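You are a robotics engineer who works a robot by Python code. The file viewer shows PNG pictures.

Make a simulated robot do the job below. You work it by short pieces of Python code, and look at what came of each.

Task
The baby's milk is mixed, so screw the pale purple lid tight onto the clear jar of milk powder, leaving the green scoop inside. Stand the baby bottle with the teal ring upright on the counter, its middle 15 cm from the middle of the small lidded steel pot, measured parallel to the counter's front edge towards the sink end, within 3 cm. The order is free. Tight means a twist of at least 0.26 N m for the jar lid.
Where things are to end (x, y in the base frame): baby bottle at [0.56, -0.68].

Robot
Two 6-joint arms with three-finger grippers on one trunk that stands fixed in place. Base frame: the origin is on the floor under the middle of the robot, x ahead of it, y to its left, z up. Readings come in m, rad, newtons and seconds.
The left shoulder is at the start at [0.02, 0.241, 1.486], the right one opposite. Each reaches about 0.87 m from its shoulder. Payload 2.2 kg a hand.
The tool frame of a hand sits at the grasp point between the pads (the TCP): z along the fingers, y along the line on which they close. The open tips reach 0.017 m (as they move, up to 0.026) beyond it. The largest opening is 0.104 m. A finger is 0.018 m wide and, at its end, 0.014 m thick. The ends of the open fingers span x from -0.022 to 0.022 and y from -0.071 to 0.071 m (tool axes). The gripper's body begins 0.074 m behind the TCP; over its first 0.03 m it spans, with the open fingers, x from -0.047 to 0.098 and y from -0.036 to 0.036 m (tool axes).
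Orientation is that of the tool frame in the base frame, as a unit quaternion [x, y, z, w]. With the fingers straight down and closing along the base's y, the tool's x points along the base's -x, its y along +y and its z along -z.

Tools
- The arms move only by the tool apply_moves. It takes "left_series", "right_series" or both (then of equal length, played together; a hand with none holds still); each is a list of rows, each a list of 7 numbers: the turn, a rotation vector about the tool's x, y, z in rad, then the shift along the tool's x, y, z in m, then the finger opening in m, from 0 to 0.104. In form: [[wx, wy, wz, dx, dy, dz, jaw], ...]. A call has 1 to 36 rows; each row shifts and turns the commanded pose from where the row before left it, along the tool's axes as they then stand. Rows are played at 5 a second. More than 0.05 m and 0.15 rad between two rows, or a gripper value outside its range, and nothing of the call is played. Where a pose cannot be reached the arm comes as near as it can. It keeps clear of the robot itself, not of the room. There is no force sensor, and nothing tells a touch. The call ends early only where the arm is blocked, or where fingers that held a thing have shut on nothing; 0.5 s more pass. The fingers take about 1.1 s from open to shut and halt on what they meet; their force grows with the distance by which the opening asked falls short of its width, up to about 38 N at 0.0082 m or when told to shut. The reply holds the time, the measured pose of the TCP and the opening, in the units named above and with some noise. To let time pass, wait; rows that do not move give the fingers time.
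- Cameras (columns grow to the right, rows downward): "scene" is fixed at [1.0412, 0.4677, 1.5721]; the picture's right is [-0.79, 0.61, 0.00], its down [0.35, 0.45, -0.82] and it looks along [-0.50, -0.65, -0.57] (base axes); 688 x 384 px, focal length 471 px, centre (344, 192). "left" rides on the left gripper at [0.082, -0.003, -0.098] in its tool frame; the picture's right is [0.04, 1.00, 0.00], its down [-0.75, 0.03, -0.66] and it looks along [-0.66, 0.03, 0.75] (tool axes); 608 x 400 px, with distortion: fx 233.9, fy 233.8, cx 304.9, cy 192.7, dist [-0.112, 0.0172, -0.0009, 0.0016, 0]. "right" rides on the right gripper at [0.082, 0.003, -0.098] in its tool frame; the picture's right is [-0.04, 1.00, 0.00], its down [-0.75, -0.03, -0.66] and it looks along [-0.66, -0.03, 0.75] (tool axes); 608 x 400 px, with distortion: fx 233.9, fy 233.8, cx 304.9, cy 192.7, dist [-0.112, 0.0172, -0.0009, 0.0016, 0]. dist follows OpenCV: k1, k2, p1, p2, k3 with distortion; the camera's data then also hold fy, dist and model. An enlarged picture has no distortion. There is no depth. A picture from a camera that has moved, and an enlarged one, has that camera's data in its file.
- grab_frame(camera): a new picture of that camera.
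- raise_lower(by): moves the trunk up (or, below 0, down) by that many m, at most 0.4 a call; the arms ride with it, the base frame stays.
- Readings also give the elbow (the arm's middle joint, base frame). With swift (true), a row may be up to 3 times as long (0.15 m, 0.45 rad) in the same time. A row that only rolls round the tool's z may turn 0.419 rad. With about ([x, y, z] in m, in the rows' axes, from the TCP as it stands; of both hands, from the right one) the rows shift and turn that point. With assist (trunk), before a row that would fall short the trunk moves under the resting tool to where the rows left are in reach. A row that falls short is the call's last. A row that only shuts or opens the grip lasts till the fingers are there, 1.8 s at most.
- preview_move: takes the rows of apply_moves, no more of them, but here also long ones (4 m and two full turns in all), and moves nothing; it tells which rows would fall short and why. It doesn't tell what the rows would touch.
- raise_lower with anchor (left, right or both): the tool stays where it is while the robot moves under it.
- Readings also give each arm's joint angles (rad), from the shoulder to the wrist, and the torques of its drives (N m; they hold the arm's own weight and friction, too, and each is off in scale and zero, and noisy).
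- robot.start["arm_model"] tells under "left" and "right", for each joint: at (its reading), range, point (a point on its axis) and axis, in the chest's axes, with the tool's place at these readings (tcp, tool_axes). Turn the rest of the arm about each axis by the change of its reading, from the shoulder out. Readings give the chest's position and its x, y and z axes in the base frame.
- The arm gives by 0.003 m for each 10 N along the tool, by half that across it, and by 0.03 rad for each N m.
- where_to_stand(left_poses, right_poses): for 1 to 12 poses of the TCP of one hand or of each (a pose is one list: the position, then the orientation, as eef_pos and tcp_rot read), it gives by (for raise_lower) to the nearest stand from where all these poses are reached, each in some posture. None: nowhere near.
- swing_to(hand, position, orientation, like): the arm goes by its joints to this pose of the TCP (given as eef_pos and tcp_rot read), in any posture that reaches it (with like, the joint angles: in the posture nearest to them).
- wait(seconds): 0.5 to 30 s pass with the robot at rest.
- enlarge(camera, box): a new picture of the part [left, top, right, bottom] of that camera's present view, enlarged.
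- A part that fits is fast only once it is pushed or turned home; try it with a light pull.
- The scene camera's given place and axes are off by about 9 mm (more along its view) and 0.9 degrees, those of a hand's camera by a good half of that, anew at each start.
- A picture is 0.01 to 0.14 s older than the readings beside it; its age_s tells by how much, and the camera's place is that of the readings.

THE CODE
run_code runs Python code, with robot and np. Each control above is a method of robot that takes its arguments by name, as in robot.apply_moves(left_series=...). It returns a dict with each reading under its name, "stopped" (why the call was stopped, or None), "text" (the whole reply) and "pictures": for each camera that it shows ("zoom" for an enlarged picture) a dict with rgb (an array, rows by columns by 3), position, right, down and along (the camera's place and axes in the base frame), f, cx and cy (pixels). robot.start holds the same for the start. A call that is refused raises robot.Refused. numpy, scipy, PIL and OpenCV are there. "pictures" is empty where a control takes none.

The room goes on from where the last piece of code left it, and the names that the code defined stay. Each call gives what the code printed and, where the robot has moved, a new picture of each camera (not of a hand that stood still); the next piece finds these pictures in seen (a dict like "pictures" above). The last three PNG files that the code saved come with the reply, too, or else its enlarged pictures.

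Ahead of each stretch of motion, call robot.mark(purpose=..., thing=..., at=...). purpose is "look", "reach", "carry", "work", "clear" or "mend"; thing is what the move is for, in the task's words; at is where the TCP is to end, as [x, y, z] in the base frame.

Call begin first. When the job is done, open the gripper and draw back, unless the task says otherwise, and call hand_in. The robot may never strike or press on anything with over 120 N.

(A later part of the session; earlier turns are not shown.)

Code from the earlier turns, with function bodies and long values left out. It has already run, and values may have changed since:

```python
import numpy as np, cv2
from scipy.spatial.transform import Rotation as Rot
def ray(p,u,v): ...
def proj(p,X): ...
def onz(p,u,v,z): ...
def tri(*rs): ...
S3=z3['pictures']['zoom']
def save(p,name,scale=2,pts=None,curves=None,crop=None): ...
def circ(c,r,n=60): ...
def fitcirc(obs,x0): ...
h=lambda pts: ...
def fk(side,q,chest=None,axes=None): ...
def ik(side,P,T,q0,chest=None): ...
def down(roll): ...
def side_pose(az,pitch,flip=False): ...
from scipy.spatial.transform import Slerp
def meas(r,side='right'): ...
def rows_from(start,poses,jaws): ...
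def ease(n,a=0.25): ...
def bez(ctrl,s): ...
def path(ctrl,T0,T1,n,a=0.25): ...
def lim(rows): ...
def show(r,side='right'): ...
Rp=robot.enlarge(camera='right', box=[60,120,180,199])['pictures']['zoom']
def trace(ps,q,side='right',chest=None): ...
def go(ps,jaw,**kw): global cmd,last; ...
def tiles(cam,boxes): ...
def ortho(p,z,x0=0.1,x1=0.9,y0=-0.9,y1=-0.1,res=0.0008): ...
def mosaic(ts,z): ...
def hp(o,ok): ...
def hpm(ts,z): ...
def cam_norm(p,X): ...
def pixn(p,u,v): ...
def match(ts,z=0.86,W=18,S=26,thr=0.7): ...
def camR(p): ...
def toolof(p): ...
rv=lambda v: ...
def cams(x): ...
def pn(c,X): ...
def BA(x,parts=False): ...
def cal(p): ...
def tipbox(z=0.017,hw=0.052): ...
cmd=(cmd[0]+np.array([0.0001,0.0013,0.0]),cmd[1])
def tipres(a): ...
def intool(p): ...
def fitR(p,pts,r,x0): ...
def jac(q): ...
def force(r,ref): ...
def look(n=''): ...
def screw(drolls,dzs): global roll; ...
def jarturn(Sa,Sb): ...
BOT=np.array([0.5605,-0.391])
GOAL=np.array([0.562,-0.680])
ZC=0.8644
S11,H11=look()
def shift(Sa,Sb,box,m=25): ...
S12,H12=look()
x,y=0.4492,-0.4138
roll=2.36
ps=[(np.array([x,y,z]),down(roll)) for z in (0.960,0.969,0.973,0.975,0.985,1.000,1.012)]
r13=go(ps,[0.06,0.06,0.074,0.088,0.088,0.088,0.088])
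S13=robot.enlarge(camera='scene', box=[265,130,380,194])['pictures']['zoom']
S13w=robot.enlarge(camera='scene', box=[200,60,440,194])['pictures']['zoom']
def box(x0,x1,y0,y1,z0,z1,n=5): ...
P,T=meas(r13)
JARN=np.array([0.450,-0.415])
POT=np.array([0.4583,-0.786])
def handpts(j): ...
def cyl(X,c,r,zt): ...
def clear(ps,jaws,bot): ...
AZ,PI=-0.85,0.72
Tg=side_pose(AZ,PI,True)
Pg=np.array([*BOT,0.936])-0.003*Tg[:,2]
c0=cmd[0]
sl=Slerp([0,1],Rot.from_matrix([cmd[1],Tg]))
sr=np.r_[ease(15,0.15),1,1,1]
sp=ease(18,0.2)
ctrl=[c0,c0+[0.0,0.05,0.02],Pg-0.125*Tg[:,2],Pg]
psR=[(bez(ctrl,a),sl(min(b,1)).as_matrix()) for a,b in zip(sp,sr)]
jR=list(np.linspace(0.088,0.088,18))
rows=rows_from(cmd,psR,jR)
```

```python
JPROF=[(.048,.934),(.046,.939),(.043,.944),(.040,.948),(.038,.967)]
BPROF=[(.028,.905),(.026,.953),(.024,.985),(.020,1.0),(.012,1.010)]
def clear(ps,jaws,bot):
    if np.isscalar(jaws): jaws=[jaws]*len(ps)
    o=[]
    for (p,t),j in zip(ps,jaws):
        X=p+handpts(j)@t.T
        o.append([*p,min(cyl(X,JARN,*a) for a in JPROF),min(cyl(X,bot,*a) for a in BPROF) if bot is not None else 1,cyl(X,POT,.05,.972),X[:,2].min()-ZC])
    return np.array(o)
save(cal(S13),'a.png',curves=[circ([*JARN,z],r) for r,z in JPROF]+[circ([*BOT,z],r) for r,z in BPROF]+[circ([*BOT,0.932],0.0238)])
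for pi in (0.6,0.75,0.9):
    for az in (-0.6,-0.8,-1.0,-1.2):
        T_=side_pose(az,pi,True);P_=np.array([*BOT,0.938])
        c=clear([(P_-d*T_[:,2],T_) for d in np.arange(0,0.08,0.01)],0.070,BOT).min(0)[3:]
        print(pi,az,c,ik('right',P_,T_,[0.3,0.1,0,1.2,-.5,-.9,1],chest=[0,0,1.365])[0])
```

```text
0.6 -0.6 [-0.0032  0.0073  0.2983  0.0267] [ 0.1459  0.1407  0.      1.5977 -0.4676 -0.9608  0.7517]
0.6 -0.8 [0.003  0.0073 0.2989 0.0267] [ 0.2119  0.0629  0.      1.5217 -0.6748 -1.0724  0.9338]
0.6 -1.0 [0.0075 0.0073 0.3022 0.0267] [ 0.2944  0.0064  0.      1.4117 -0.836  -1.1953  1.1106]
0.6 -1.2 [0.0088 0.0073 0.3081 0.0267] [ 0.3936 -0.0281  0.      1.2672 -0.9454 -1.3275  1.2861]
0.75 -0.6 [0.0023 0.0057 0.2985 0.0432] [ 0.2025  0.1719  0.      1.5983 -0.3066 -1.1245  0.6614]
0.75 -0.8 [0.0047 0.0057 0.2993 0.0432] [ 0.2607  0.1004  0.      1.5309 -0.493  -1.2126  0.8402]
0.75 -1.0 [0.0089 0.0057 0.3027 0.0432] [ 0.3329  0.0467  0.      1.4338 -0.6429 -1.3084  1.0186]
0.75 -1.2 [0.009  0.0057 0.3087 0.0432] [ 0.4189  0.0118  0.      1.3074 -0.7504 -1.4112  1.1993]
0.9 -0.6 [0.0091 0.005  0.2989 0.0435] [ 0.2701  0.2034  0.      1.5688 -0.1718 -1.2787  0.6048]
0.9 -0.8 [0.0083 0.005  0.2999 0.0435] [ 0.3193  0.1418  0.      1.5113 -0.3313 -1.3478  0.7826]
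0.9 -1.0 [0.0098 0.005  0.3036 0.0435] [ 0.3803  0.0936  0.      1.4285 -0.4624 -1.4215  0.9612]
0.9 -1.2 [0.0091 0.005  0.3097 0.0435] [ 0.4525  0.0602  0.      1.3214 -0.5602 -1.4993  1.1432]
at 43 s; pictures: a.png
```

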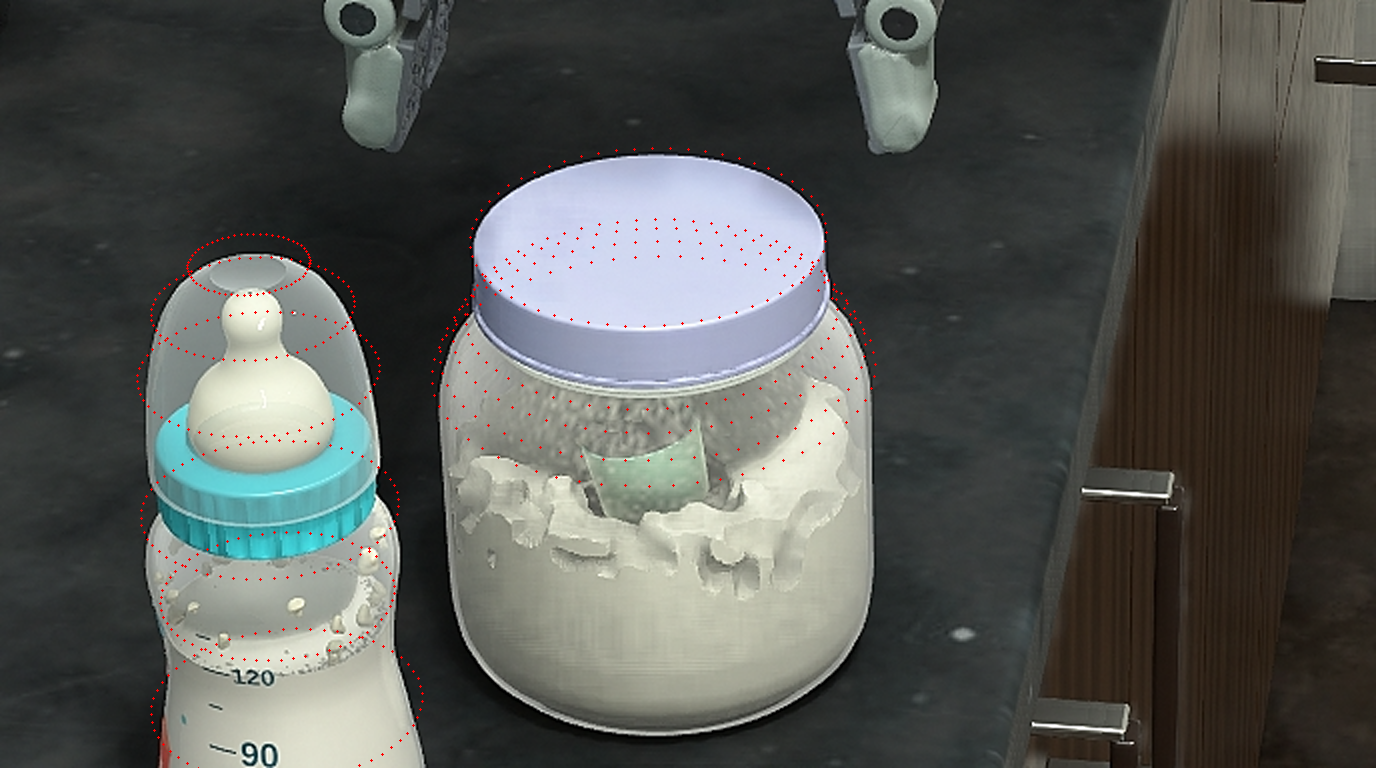

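```python
AZ,PI=-1.0,0.75
Tg=side_pose(AZ,PI,True);Pg=np.array([*BOT,0.943]);Pp=Pg-0.075*Tg[:,2]
c0=cmd[0]
psR=path([c0,c0+[0.0,0.06,0.015],Pp-0.03*Tg[:,2],Pp],cmd[1],Tg,14,0.2)
jR=list(np.r_[np.linspace(0.084,0.072,4),[0.072]*10])
C=clear(psR,jR,BOT);print(C);rows=rows_from(cmd,psR,jR);print(lim(rows));pv=robot.preview_move(right_series=rows)['text'];print(pv)
if pv.startswith('every') and C[:,3:].min()>0.013 and lim(rows)[0]<0.15:
    robot.mark(purpose='reach',thing='baby bottle',at=list(Pg))
    r14=go(psR,jR)
```

```text
[[ 0.4493 -0.411   1.0127  0.0251  0.0466  0.2673  0.1266]
 [ 0.45   -0.4027  1.0145  0.0271  0.0389  0.2783  0.1267]
 [ 0.4531 -0.39    1.0168  0.0295  0.029   0.2955  0.1264]
 [ 0.4589 -0.3774  1.0183  0.031   0.0217  0.3137  0.1256]
 [ 0.4666 -0.3665  1.0186  0.0318  0.0182  0.3305  0.1242]
 [ 0.4757 -0.3573  1.0179  0.032   0.0141  0.3467  0.1224]
 [ 0.4856 -0.3499  1.0164  0.0314  0.0112  0.3604  0.1204]
 [ 0.4958 -0.3444  1.0139  0.0287  0.0087  0.3717  0.1181]
 [ 0.5057 -0.3408  1.0107  0.0256  0.013   0.3678  0.1158]
 [ 0.5148 -0.3392  1.0068  0.0223  0.014   0.3625  0.1134]
 [ 0.5226 -0.3397  1.0024  0.019   0.0176  0.3562  0.1103]
 [ 0.5279 -0.3418  0.9979  0.0157  0.0214  0.3497  0.1044]
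 [ 0.5302 -0.344   0.9951  0.0139  0.0225  0.3454  0.1006]
 [ 0.5309 -0.3448  0.9941  0.0134  0.0224  0.3439  0.0993]]
(np.float64(0.1385771931916467), np.float64(0.013985320529983225))
every row is in reach
at 43 s; pictures: scene
```

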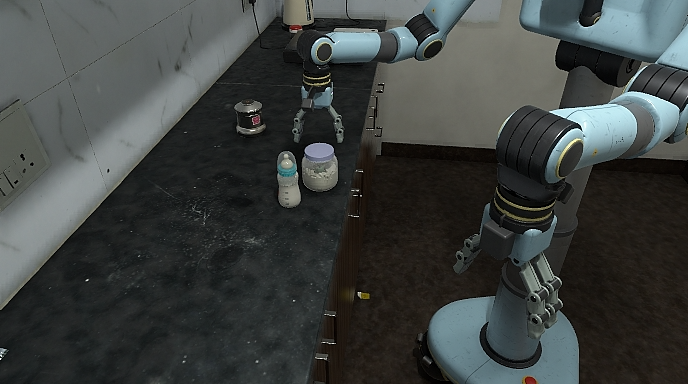

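```python
Pp=Pg-0.085*Tg[:,2]
psR=path([c0,c0+[-0.005,0.07,0.02],Pp-0.035*Tg[:,2],Pp],cmd[1],Tg,14,0.2)
C=clear(psR,jR,BOT);print(C[:,3:].min(0),C[-1]);rows=rows_from(cmd,psR,jR);print(lim(rows));pv=robot.preview_move(right_series=rows)['text'];print(pv)
if pv.startswith('every') and C[:,3:].min()>0.013 and lim(rows)[0]<0.15:
    robot.mark(purpose='reach',thing='baby bottle',at=list(Pg))
    r14=go(psR,jR)
    Te=side_pose(-0.75,PI,True);Pe=np.array([*GOAL,0.943])
    for dz in (0.06,0.1,0.14): print(dz,ik('right',Pe,Te,[0.5,0.5,0,.8,.3,-.6,.3],chest=[0,0,1.485-dz]))
    Hb=robot.enlarge(camera='right', box=[140,40,470,257])['pictures']['zoom']
    save(cal(Hb),'a.png',curves=[circ([*BOT,z],r) for r,z in ((.028,.88),(.026,.943),(.0235,.97))])
```

```text
[0.0182 0.0205 0.2677 0.1061] [ 0.5269 -0.3387  1.0009  0.0182  0.0282  0.35    0.1061]
(np.float64(0.1385771931916467), np.float64(0.01536429858722954))
every row is in reach
t 45.8 stopped None
  eef_pos [0.5263, -0.3396, 1.0005]
  tcp_rot [0.44, 0.804, -0.193, 0.35]
  gripper_width 0.0723
  joint angles [0.222, -0.077, 0.0, 1.403, -0.801, -1.215, 1.131]
  joint torques [18.12, 0.49, 0.02, 6.07, -1.25, 0.41, 0.01]
  chest [0.0007, 0.0003, 1.4852]
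  err [-0.0006 -0.0009 -0.0004] [ 0.0034 -0.0016 -0.    ]
0.06 (array([ 0.4988,  0.5865,  0.    ,  0.7168,  0.1061, -0.5739,  0.5695]), np.float64(1.5102025630799974e-11))
0.1 (array([ 0.4379,  0.6362,  0.    ,  0.9135,  0.1526, -0.7205,  0.5868]), np.float64(6.176618542058893e-09))
0.14 (array([ 0.4102,  0.6861,  0.    ,  1.0548,  0.1961, -0.8404,  0.5974]), np.float64(7.556938141791191e-15))
at 46 s; pictures: scene, right, a.png
```

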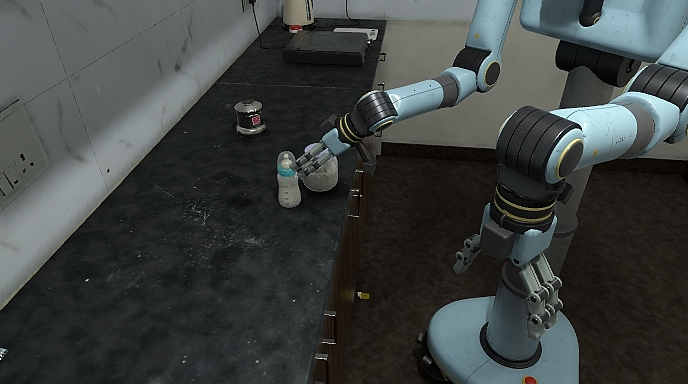

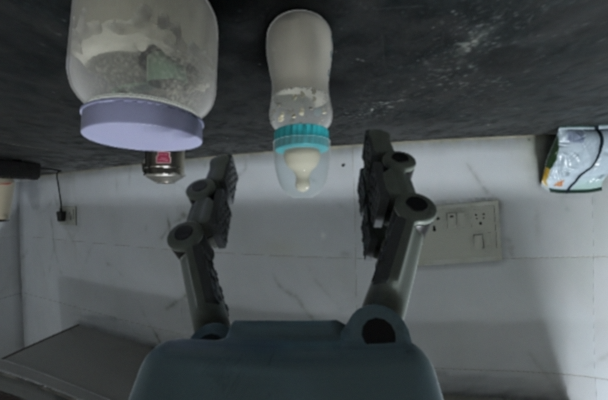

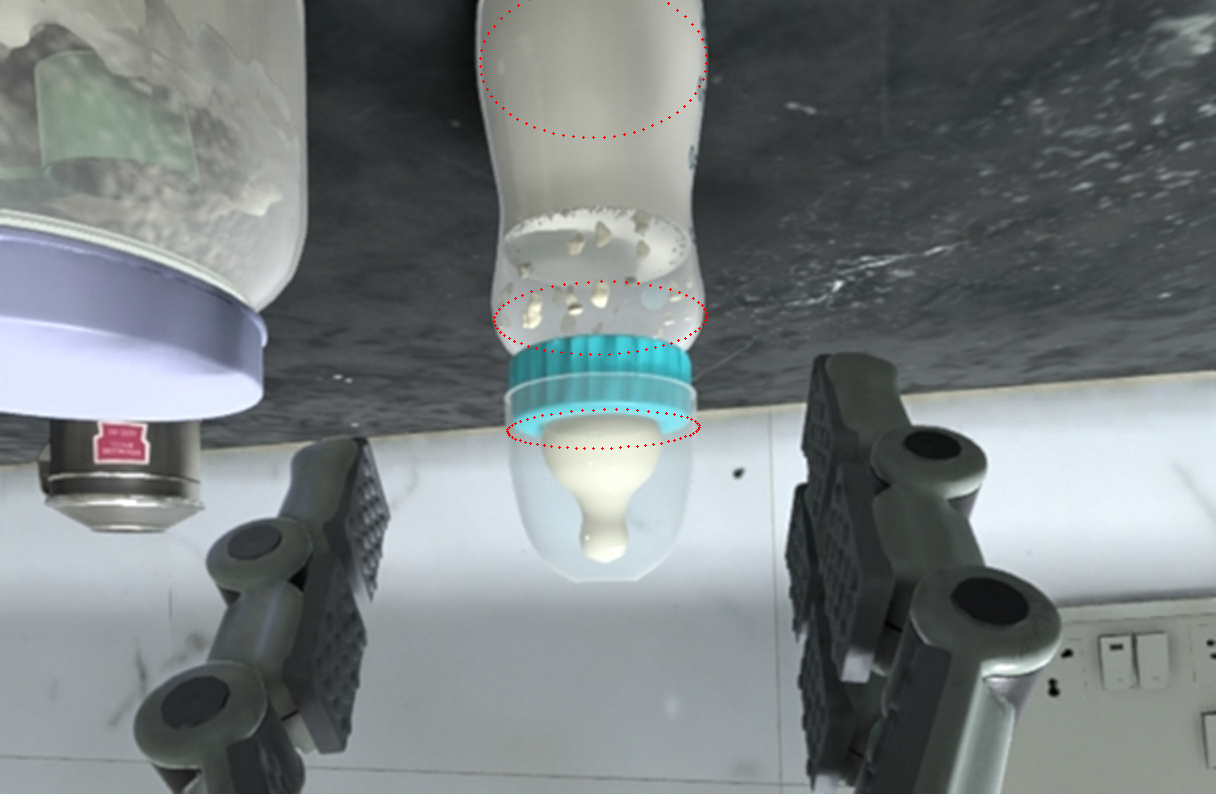

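```python
robot.mark(purpose='reach',thing='baby bottle',at=list(Pg))
r15=robot.raise_lower(by=-0.08,anchor='right');show(r15);print(r15['chest axes'],r15['left_eef_pos'])
P,T=meas(r15);print(P-cmd[0],Rot.from_matrix(cmd[1].T@T).as_rotvec())
Hb2=robot.enlarge(camera='right', box=[140,40,470,257])['pictures']['zoom'];print(toolof(Hb2)[0]-cmd[0],toolof(Hb)[0]-cmd[0])
print(shift(Hb,Hb2,(250,160,350,290)))
```

```text
t 48.0 stopped None
  eef_pos [0.5264, -0.3397, 1.0006]
  tcp_rot [0.441, 0.804, -0.192, 0.35]
  gripper_width 0.0723
  joint angles [0.243, -0.093, 0.0, 1.634, -0.768, -1.393, 0.953]
  joint torques [19.14, -0.08, -0.05, 5.91, -1.21, 0.58, -0.02]
  chest [0.0018, -0.0003, 1.4044]
[[1.0, 0.0, -0.0051], [0.0, 1.0, 0.0], [0.0051, 0.0, 1.0]] [0.6145, 0.2423, 1.0315]
[-0.0005 -0.001  -0.0003] [ 0.0025 -0.0004  0.0023]
[-0.0007 -0.0014 -0.0009] [-0.001  -0.0012 -0.0012]
(np.float64(-0.39), np.int64(-1), 0.98)
at 48 s; pictures: scene, left, 118_zoom.png
```

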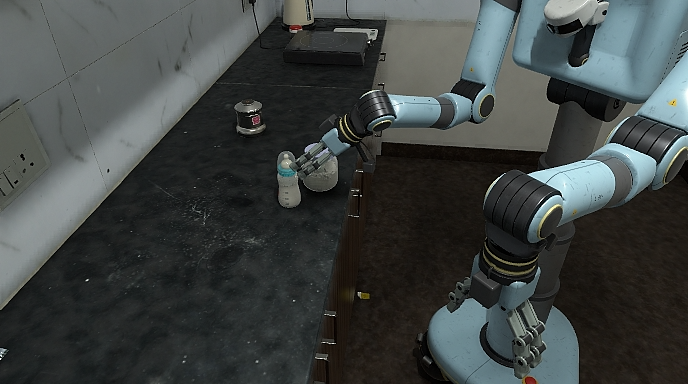

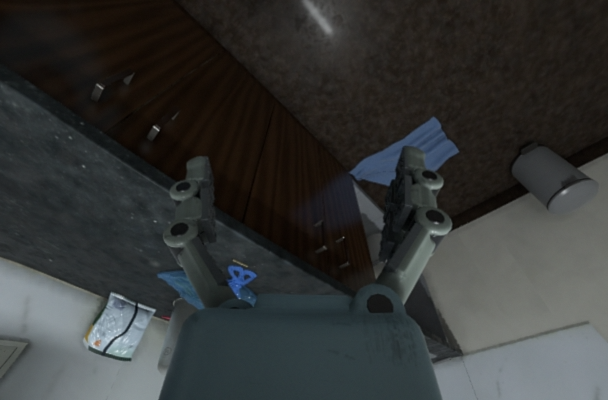

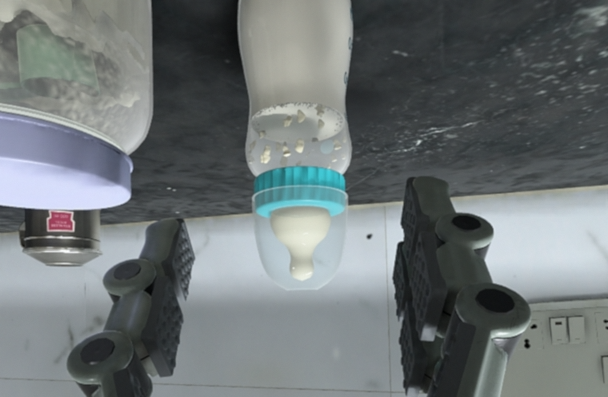

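```python
Pg2=Pg+[0.0003,0.0007,0.0004]
ps=path([cmd[0],Pg2],cmd[1],Tg,7,0.3)
C=clear(ps,0.072,BOT);print(C[:,3:].min(0))
robot.mark(purpose='reach',thing='baby bottle',at=list(Pg2))
r16=go(ps+[ps[-1]]*2,[0.072]*7+[0.060,0.044])
Hg=robot.enlarge(camera='right', box=[140,30,470,247])['pictures']['zoom']
Sg=robot.enlarge(camera='scene', box=[235,140,365,213])['pictures']['zoom']
cv=[circ([*BOT,z],r) for r,z in ((.028,.88),(.026,.943),(.0235,.97))]
save(cal(Hg),'a.png',curves=cv);save(cal(Sg),'b.png',curves=cv)
```

```text
[0.0103 0.0074 0.3028 0.0486]
t 51.0 stopped None
  eef_pos [0.5601, -0.3915, 0.9428]
  tcp_rot [0.441, 0.804, -0.192, 0.35]
  gripper_width 0.05
  joint angles [0.325, 0.042, 0.0, 1.34, -0.668, -1.229, 1.089]
  joint torques [20.48, 2.25, 0.06, 5.75, -0.99, 0.35, -0.02]
  chest [0.0018, -0.0003, 1.4044]
  err [-0.0007 -0.0012 -0.0006] [ 0.0025 -0.0004  0.0023]
at 52 s; pictures: scene, right, a.png, b.png
```

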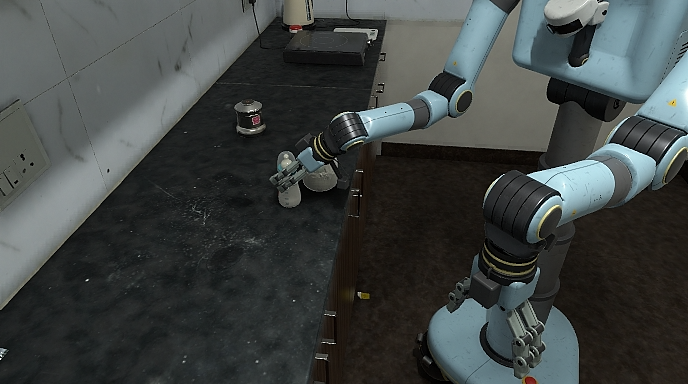

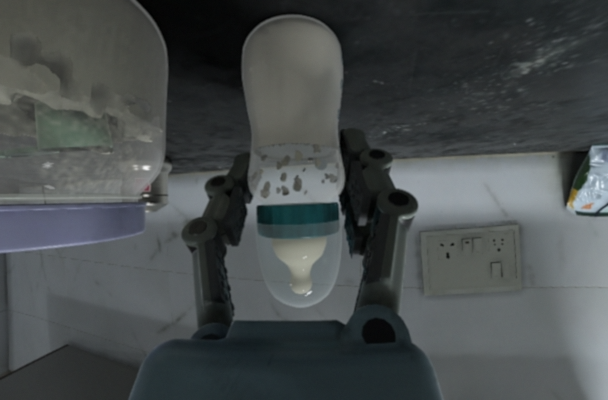

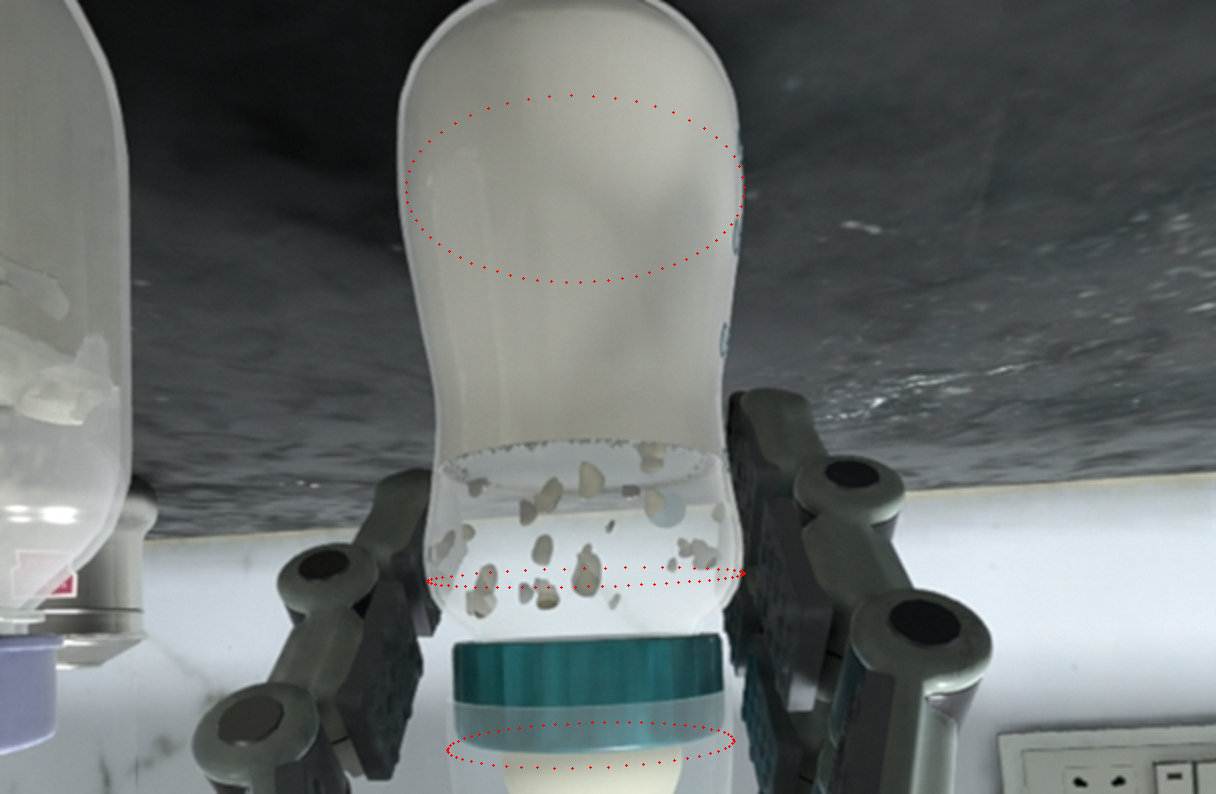

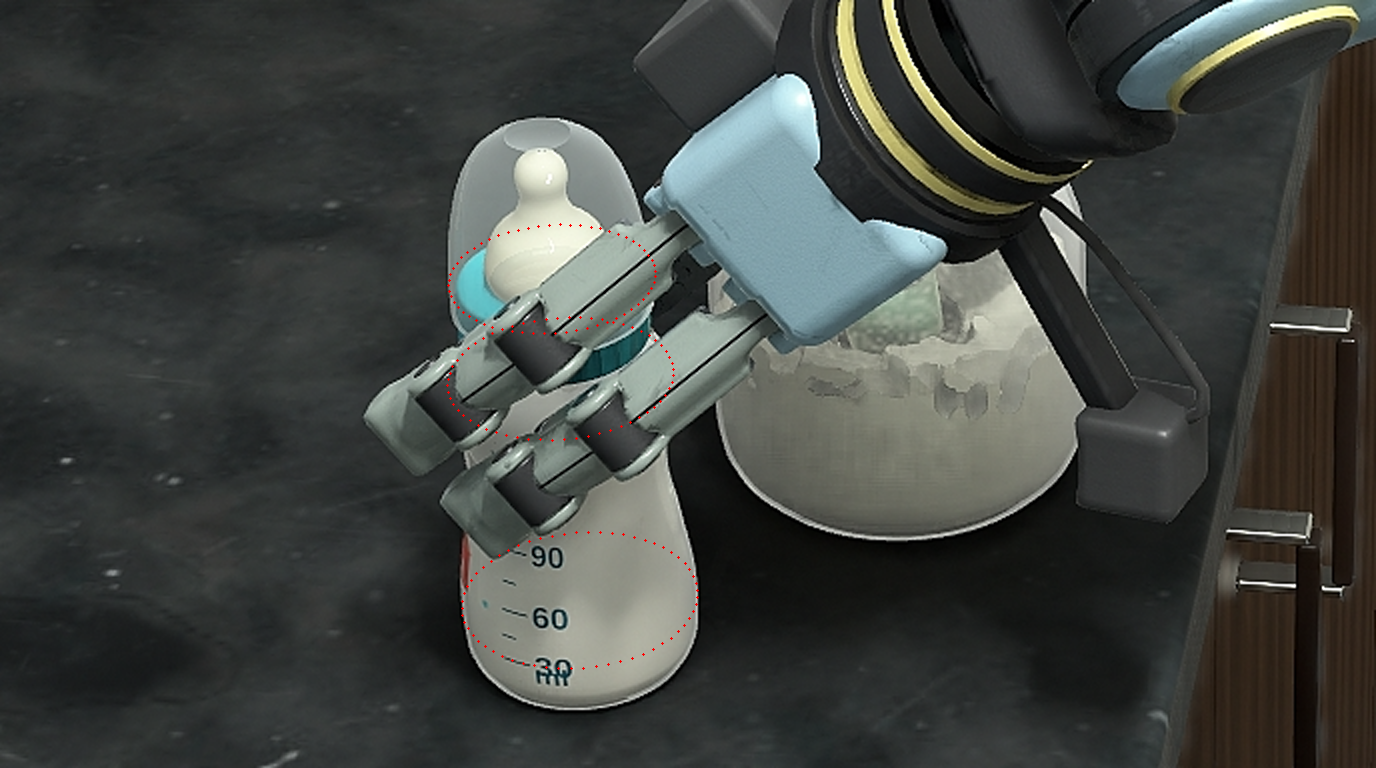

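```python
Te=side_pose(-0.9,PI,True);Pe=np.array([GOAL[0]+0.0005,GOAL[1]+0.001,Pg2[2]])
Ph=Pe+[0,0,0.008]
psC=path([cmd[0],cmd[0]+[0.005,0,.14],Ph+[0,0,.135],Ph],Tg,Te,18,0.25)
C=clear(psC,0.05,None);print(C);rows=rows_from(cmd,psC,0.044);print(lim(rows));pv=robot.preview_move(right_series=rows)['text'];print(pv)
if pv.startswith('every') and C[:,3:].min()>0.018:
    robot.mark(purpose='carry',thing='baby bottle',at=list(Pe))
    r17=go(psC,0.044)
    Hh=robot.enlarge(camera='right', box=[140,30,470,247])['pictures']['zoom']
    Sh=robot.enlarge(camera='scene', box=[175,90,305,163])['pictures']['zoom']
    cv=[circ([*GOAL,z+.008],r) for r,z in ((.028,.88),(.026,.943),(.0235,.97))]
    save(cal(Hh),'a.png',curves=cv);save(cal(Sh),'b.png',curves=cv)
```

```text
[[ 0.5609 -0.3904  0.9468  0.0214  1.      0.3104  0.052 ]
 [ 0.5613 -0.3912  0.9567  0.0244  1.      0.3096  0.0619]
 [ 0.5618 -0.3948  0.9721  0.0278  1.      0.3062  0.0773]
 [ 0.5624 -0.4039  0.9914  0.0366  1.      0.2976  0.0966]
 [ 0.5629 -0.4217  1.0122  0.0531  1.      0.2821  0.1174]
 [ 0.5633 -0.4451  1.0285  0.0547  1.      0.2623  0.1337]
 [ 0.5635 -0.4726  1.0403  0.0494  1.      0.2392  0.1455]
 [ 0.5636 -0.5029  1.0477  0.0545  1.      0.2136  0.1529]
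 [ 0.5635 -0.5347  1.0505  0.0573  1.      0.1868  0.1557]
 [ 0.5634 -0.5664  1.0489  0.0567  1.      0.1594  0.1541]
 [ 0.5632 -0.5967  1.0428  0.0606  1.      0.1318  0.1479]
 [ 0.563  -0.6242  1.0321  0.0681  1.      0.105   0.1373]
 [ 0.5628 -0.6476  1.017   0.0723  1.      0.0813  0.1222]
 [ 0.5626 -0.6654  0.9974  0.0729  1.      0.0635  0.1026]
 [ 0.5625 -0.6745  0.979   0.074   1.      0.0558  0.0842]
 [ 0.5625 -0.6781  0.9642  0.0748  1.      0.0536  0.0694]
 [ 0.5625 -0.6789  0.9547  0.072   1.      0.0532  0.0599]
 [ 0.5625 -0.679   0.9514  0.0709  1.      0.0531  0.0566]]
(np.float64(0.007377049180328027), np.float64(0.03184260805968942))
every row is in reach
t 58.3 stopped None
  eef_pos [0.5607, -0.6796, 0.9515]
  tcp_rot [0.4, 0.825, -0.176, 0.358]
  gripper_width 0.0509
  joint angles [0.49, 0.581, 0.0, 0.848, -0.052, -0.77, 0.805]
  joint torques [22.35, 10.55, -0.05, 6.01, -0.7, 0.71, -0.06]
  chest [0.002, -0.0007, 1.4044]
  err [-0.0018 -0.0006  0.0001] [0.0061 0.     0.0002]
at 59 s; pictures: scene, right, a.png, b.png
```

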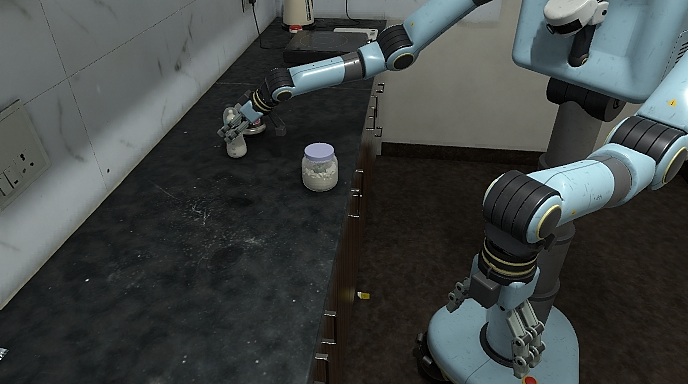

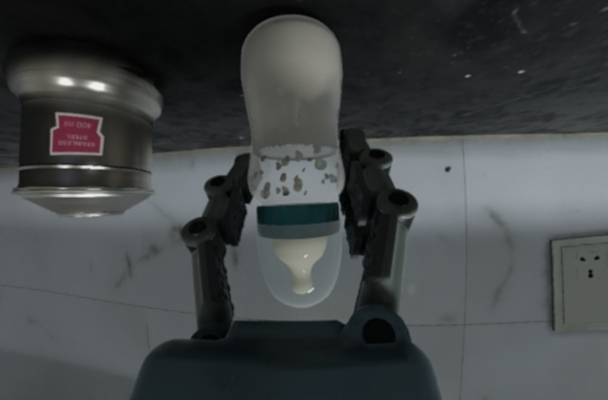

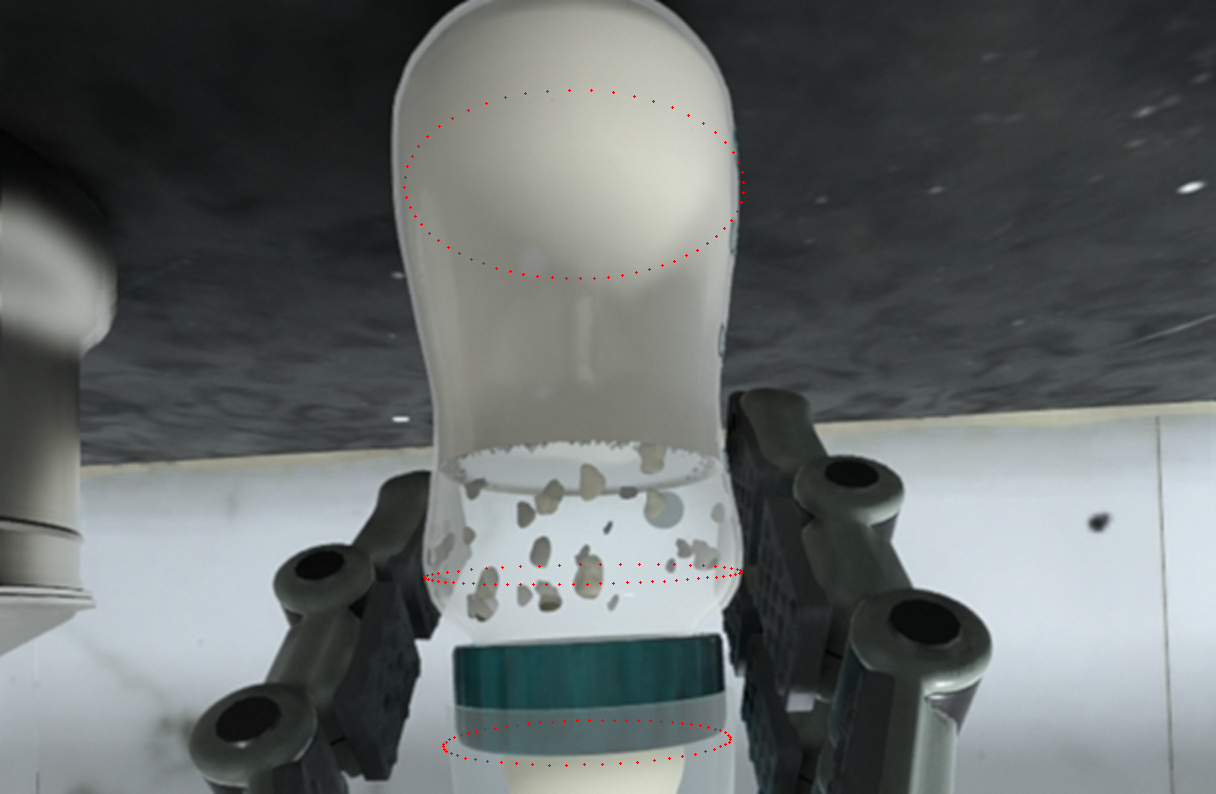

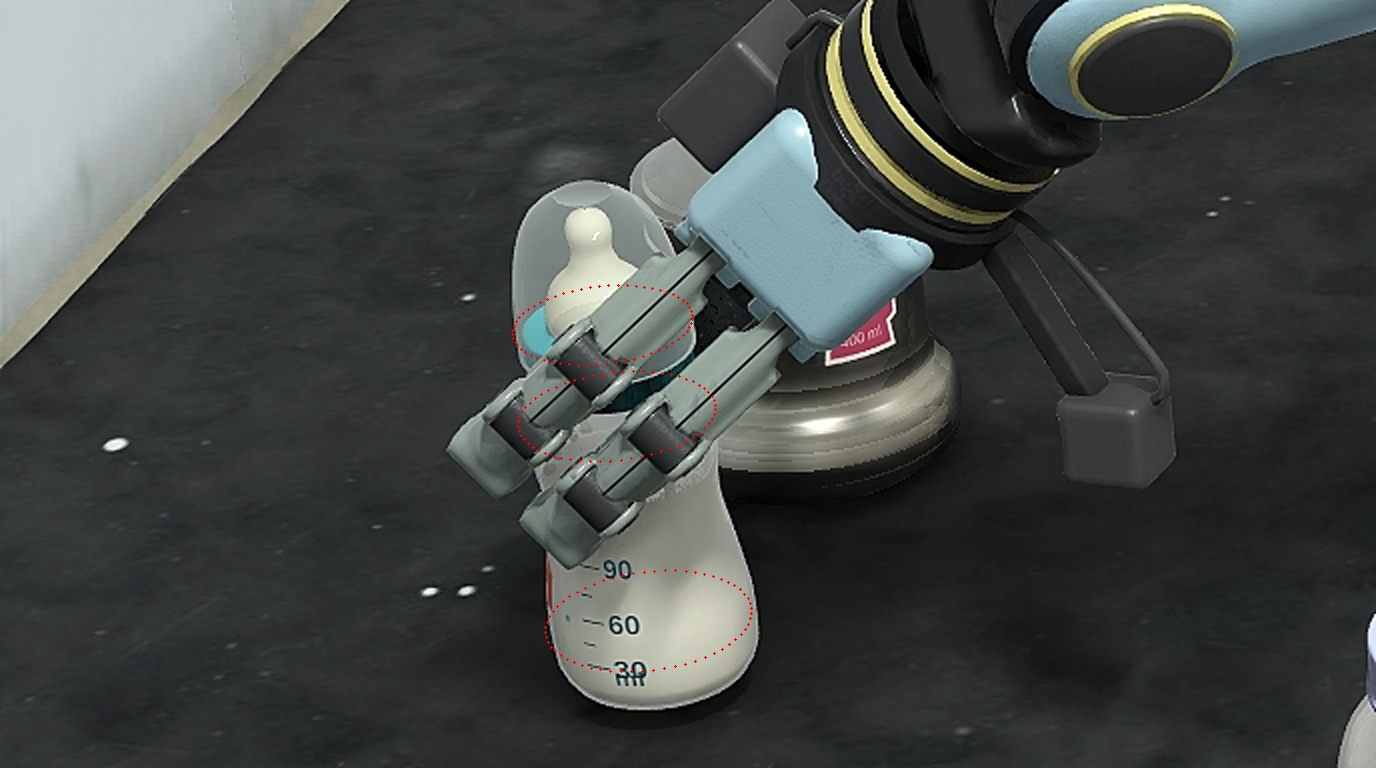

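```python
Pd=cmd[0]-[0,0,0.0095]
robot.mark(purpose='carry',thing='baby bottle',at=list(Pd))
r18=go([(cmd[0]-[0,0,d],Te) for d in (0.0045,0.008,0.0095)],0.044);print(force(r18,r17))
if not r18['stopped']:
    Pr=Pd-0.14*Te[:,2]+[0,0,0.025]
    ps=[(Pd,Te)]*2+path([Pd,Pd-0.08*Te[:,2],Pr],Te,Te,8,0.3)
    C=clear(ps[1:],0.084,GOAL);print(C[:,3:].min(0))
    if C[:,3:].min()>0.008:
        robot.mark(purpose='clear',thing='baby bottle',at=list(Pr))
        r19=go(ps,[0.058,0.084]+[0.084]*8)
        Hf=robot.enlarge(camera='right', box=[150,0,400,165])['pictures']['zoom']
        Sf=robot.enlarge(camera='scene', box=[180,90,370,196])['pictures']['zoom']
        cv=[circ([0.56,-0.68,z],r) for r,z in ((.028,.88),(.0235,.97))]+[np.array([[*POT,0.9691]])]
        save(cal(Hf),'a.png',curves=cv);save(cal(Sf),'b.png',curves=cv+[circ([*JARN,0.966],0.0371)])
```

```text
t 59.9 stopped None
  eef_pos [0.5615, -0.6798, 0.9444]
  tcp_rot [0.399, 0.824, -0.176, 0.361]
  gripper_width 0.0509
  joint angles [0.501, 0.572, 0.0, 0.808, -0.07, -0.733, 0.813]
  joint torques [19.88, 8.43, -0.14, 4.56, -0.31, 0.25, -0.08]
  chest [0.0016, -0.0003, 1.4045]
  err [-0.001  -0.0008  0.0025] [ 0.0034 -0.006   0.0004]
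(array([-0.4148,  1.0557, -3.9107]), np.float64(-0.020000000000000004))
[0.0503 0.0136 0.0361 0.0471]
t 63.5 stopped None
  eef_pos [0.498, -0.5984, 1.0622]
  tcp_rot [0.4, 0.825, -0.176, 0.36]
  gripper_width 0.0841
  joint angles [0.145, 0.756, 0.0, 1.665, 0.087, -1.304, 0.99]
  joint torques [16.58, 10.15, -0.06, 4.3, -1.05, 0.42, -0.06]
  chest [0.0018, -0.0005, 1.4044]
  err [-0.0008  0.0004 -0.0001] [ 0.0045 -0.0033  0.0009]
at 64 s; pictures: scene, right, a.png, b.png
```

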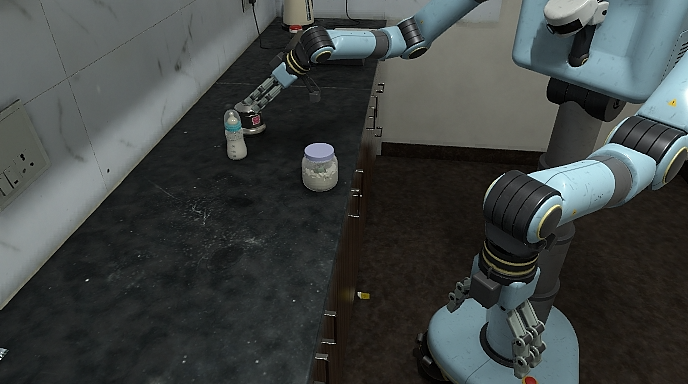

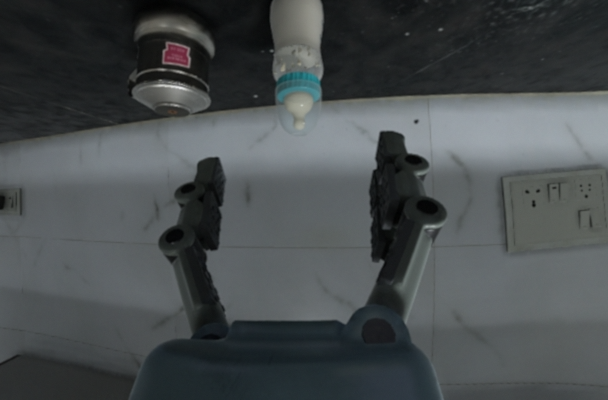

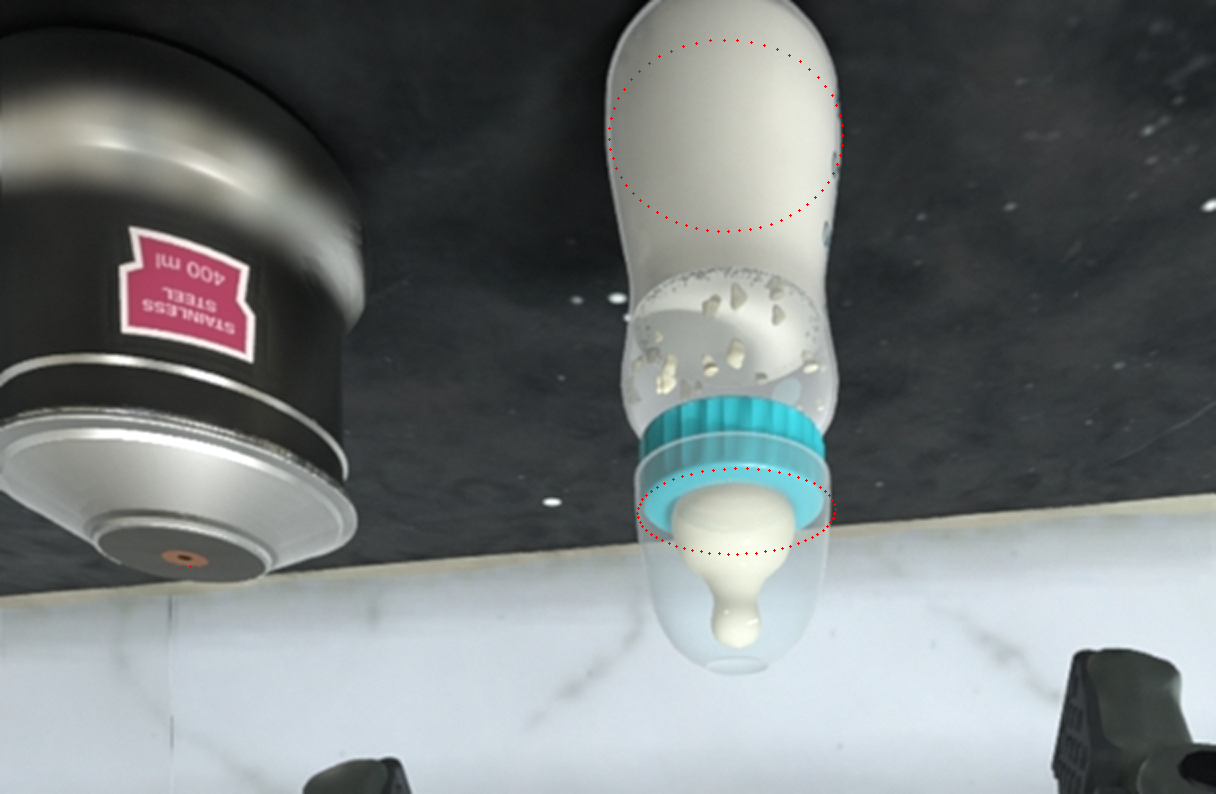

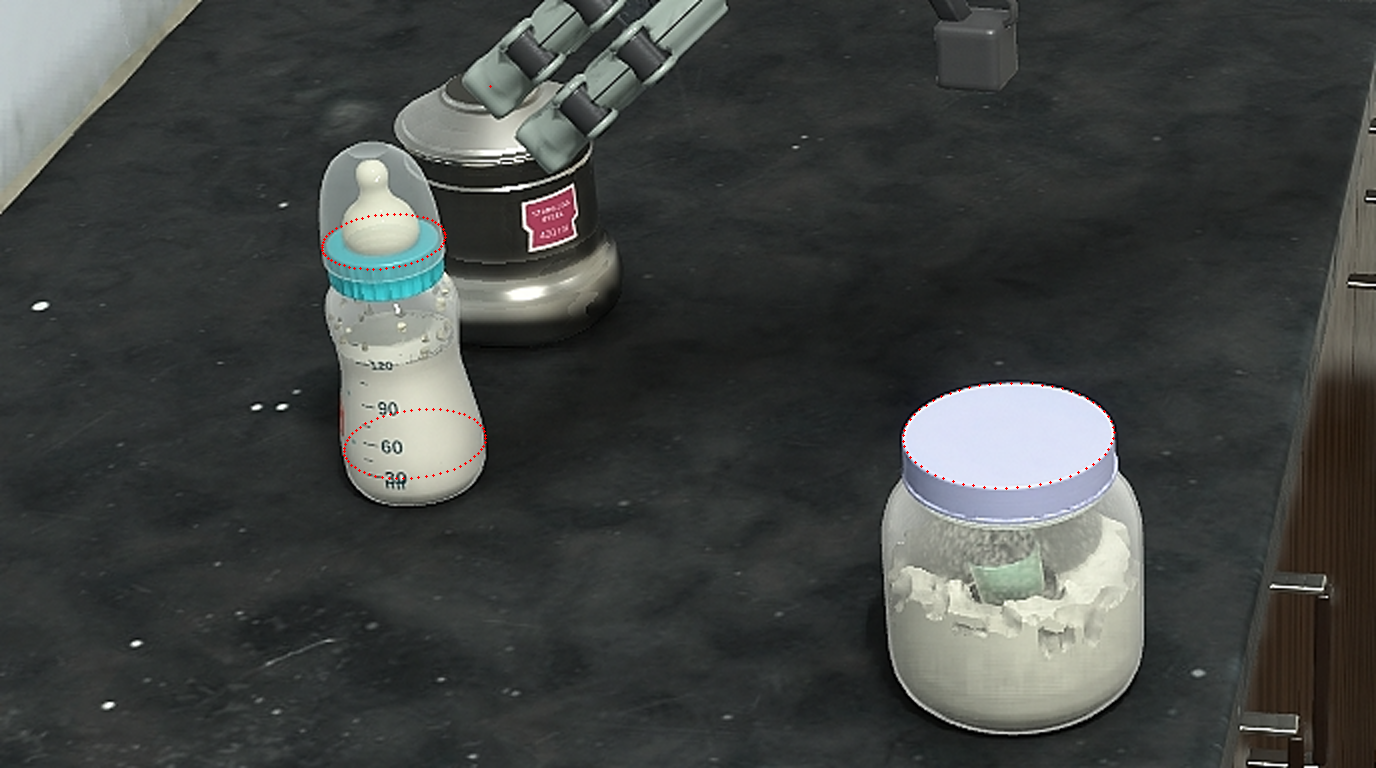

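```python
B,e=tri(ray(cal(Sf),*h([(372,175)])[0]),ray(cal(Hf),*h([(737,625)])[0]));print(B,e)
Pt,e=tri(ray(cal(S3),330,99),ray(cal(Rp),254,271),ray(cal(Hf),*h([(185,558)])[0]));print(Pt,e)
d=(B-Pt)[:2];print('along edge',d@[.7071,.7071],'across',d@[.7071,-.7071])
```

```text
[ 0.56   -0.6812  0.9968] [np.float64(0.0006128127143571749), np.float64(0.0006128127143573203)]
[ 0.4579 -0.7865  0.9682] [np.float64(0.0005714914089724544), np.float64(0.0008615985764762066), np.float64(0.0012825352631792072)]
along edge 0.1466554061727073 across -0.002227413131076112
at 64 s; pictures: none, as the robot has not moved
```

Request:
hand_in()

```text
Handed in.
```

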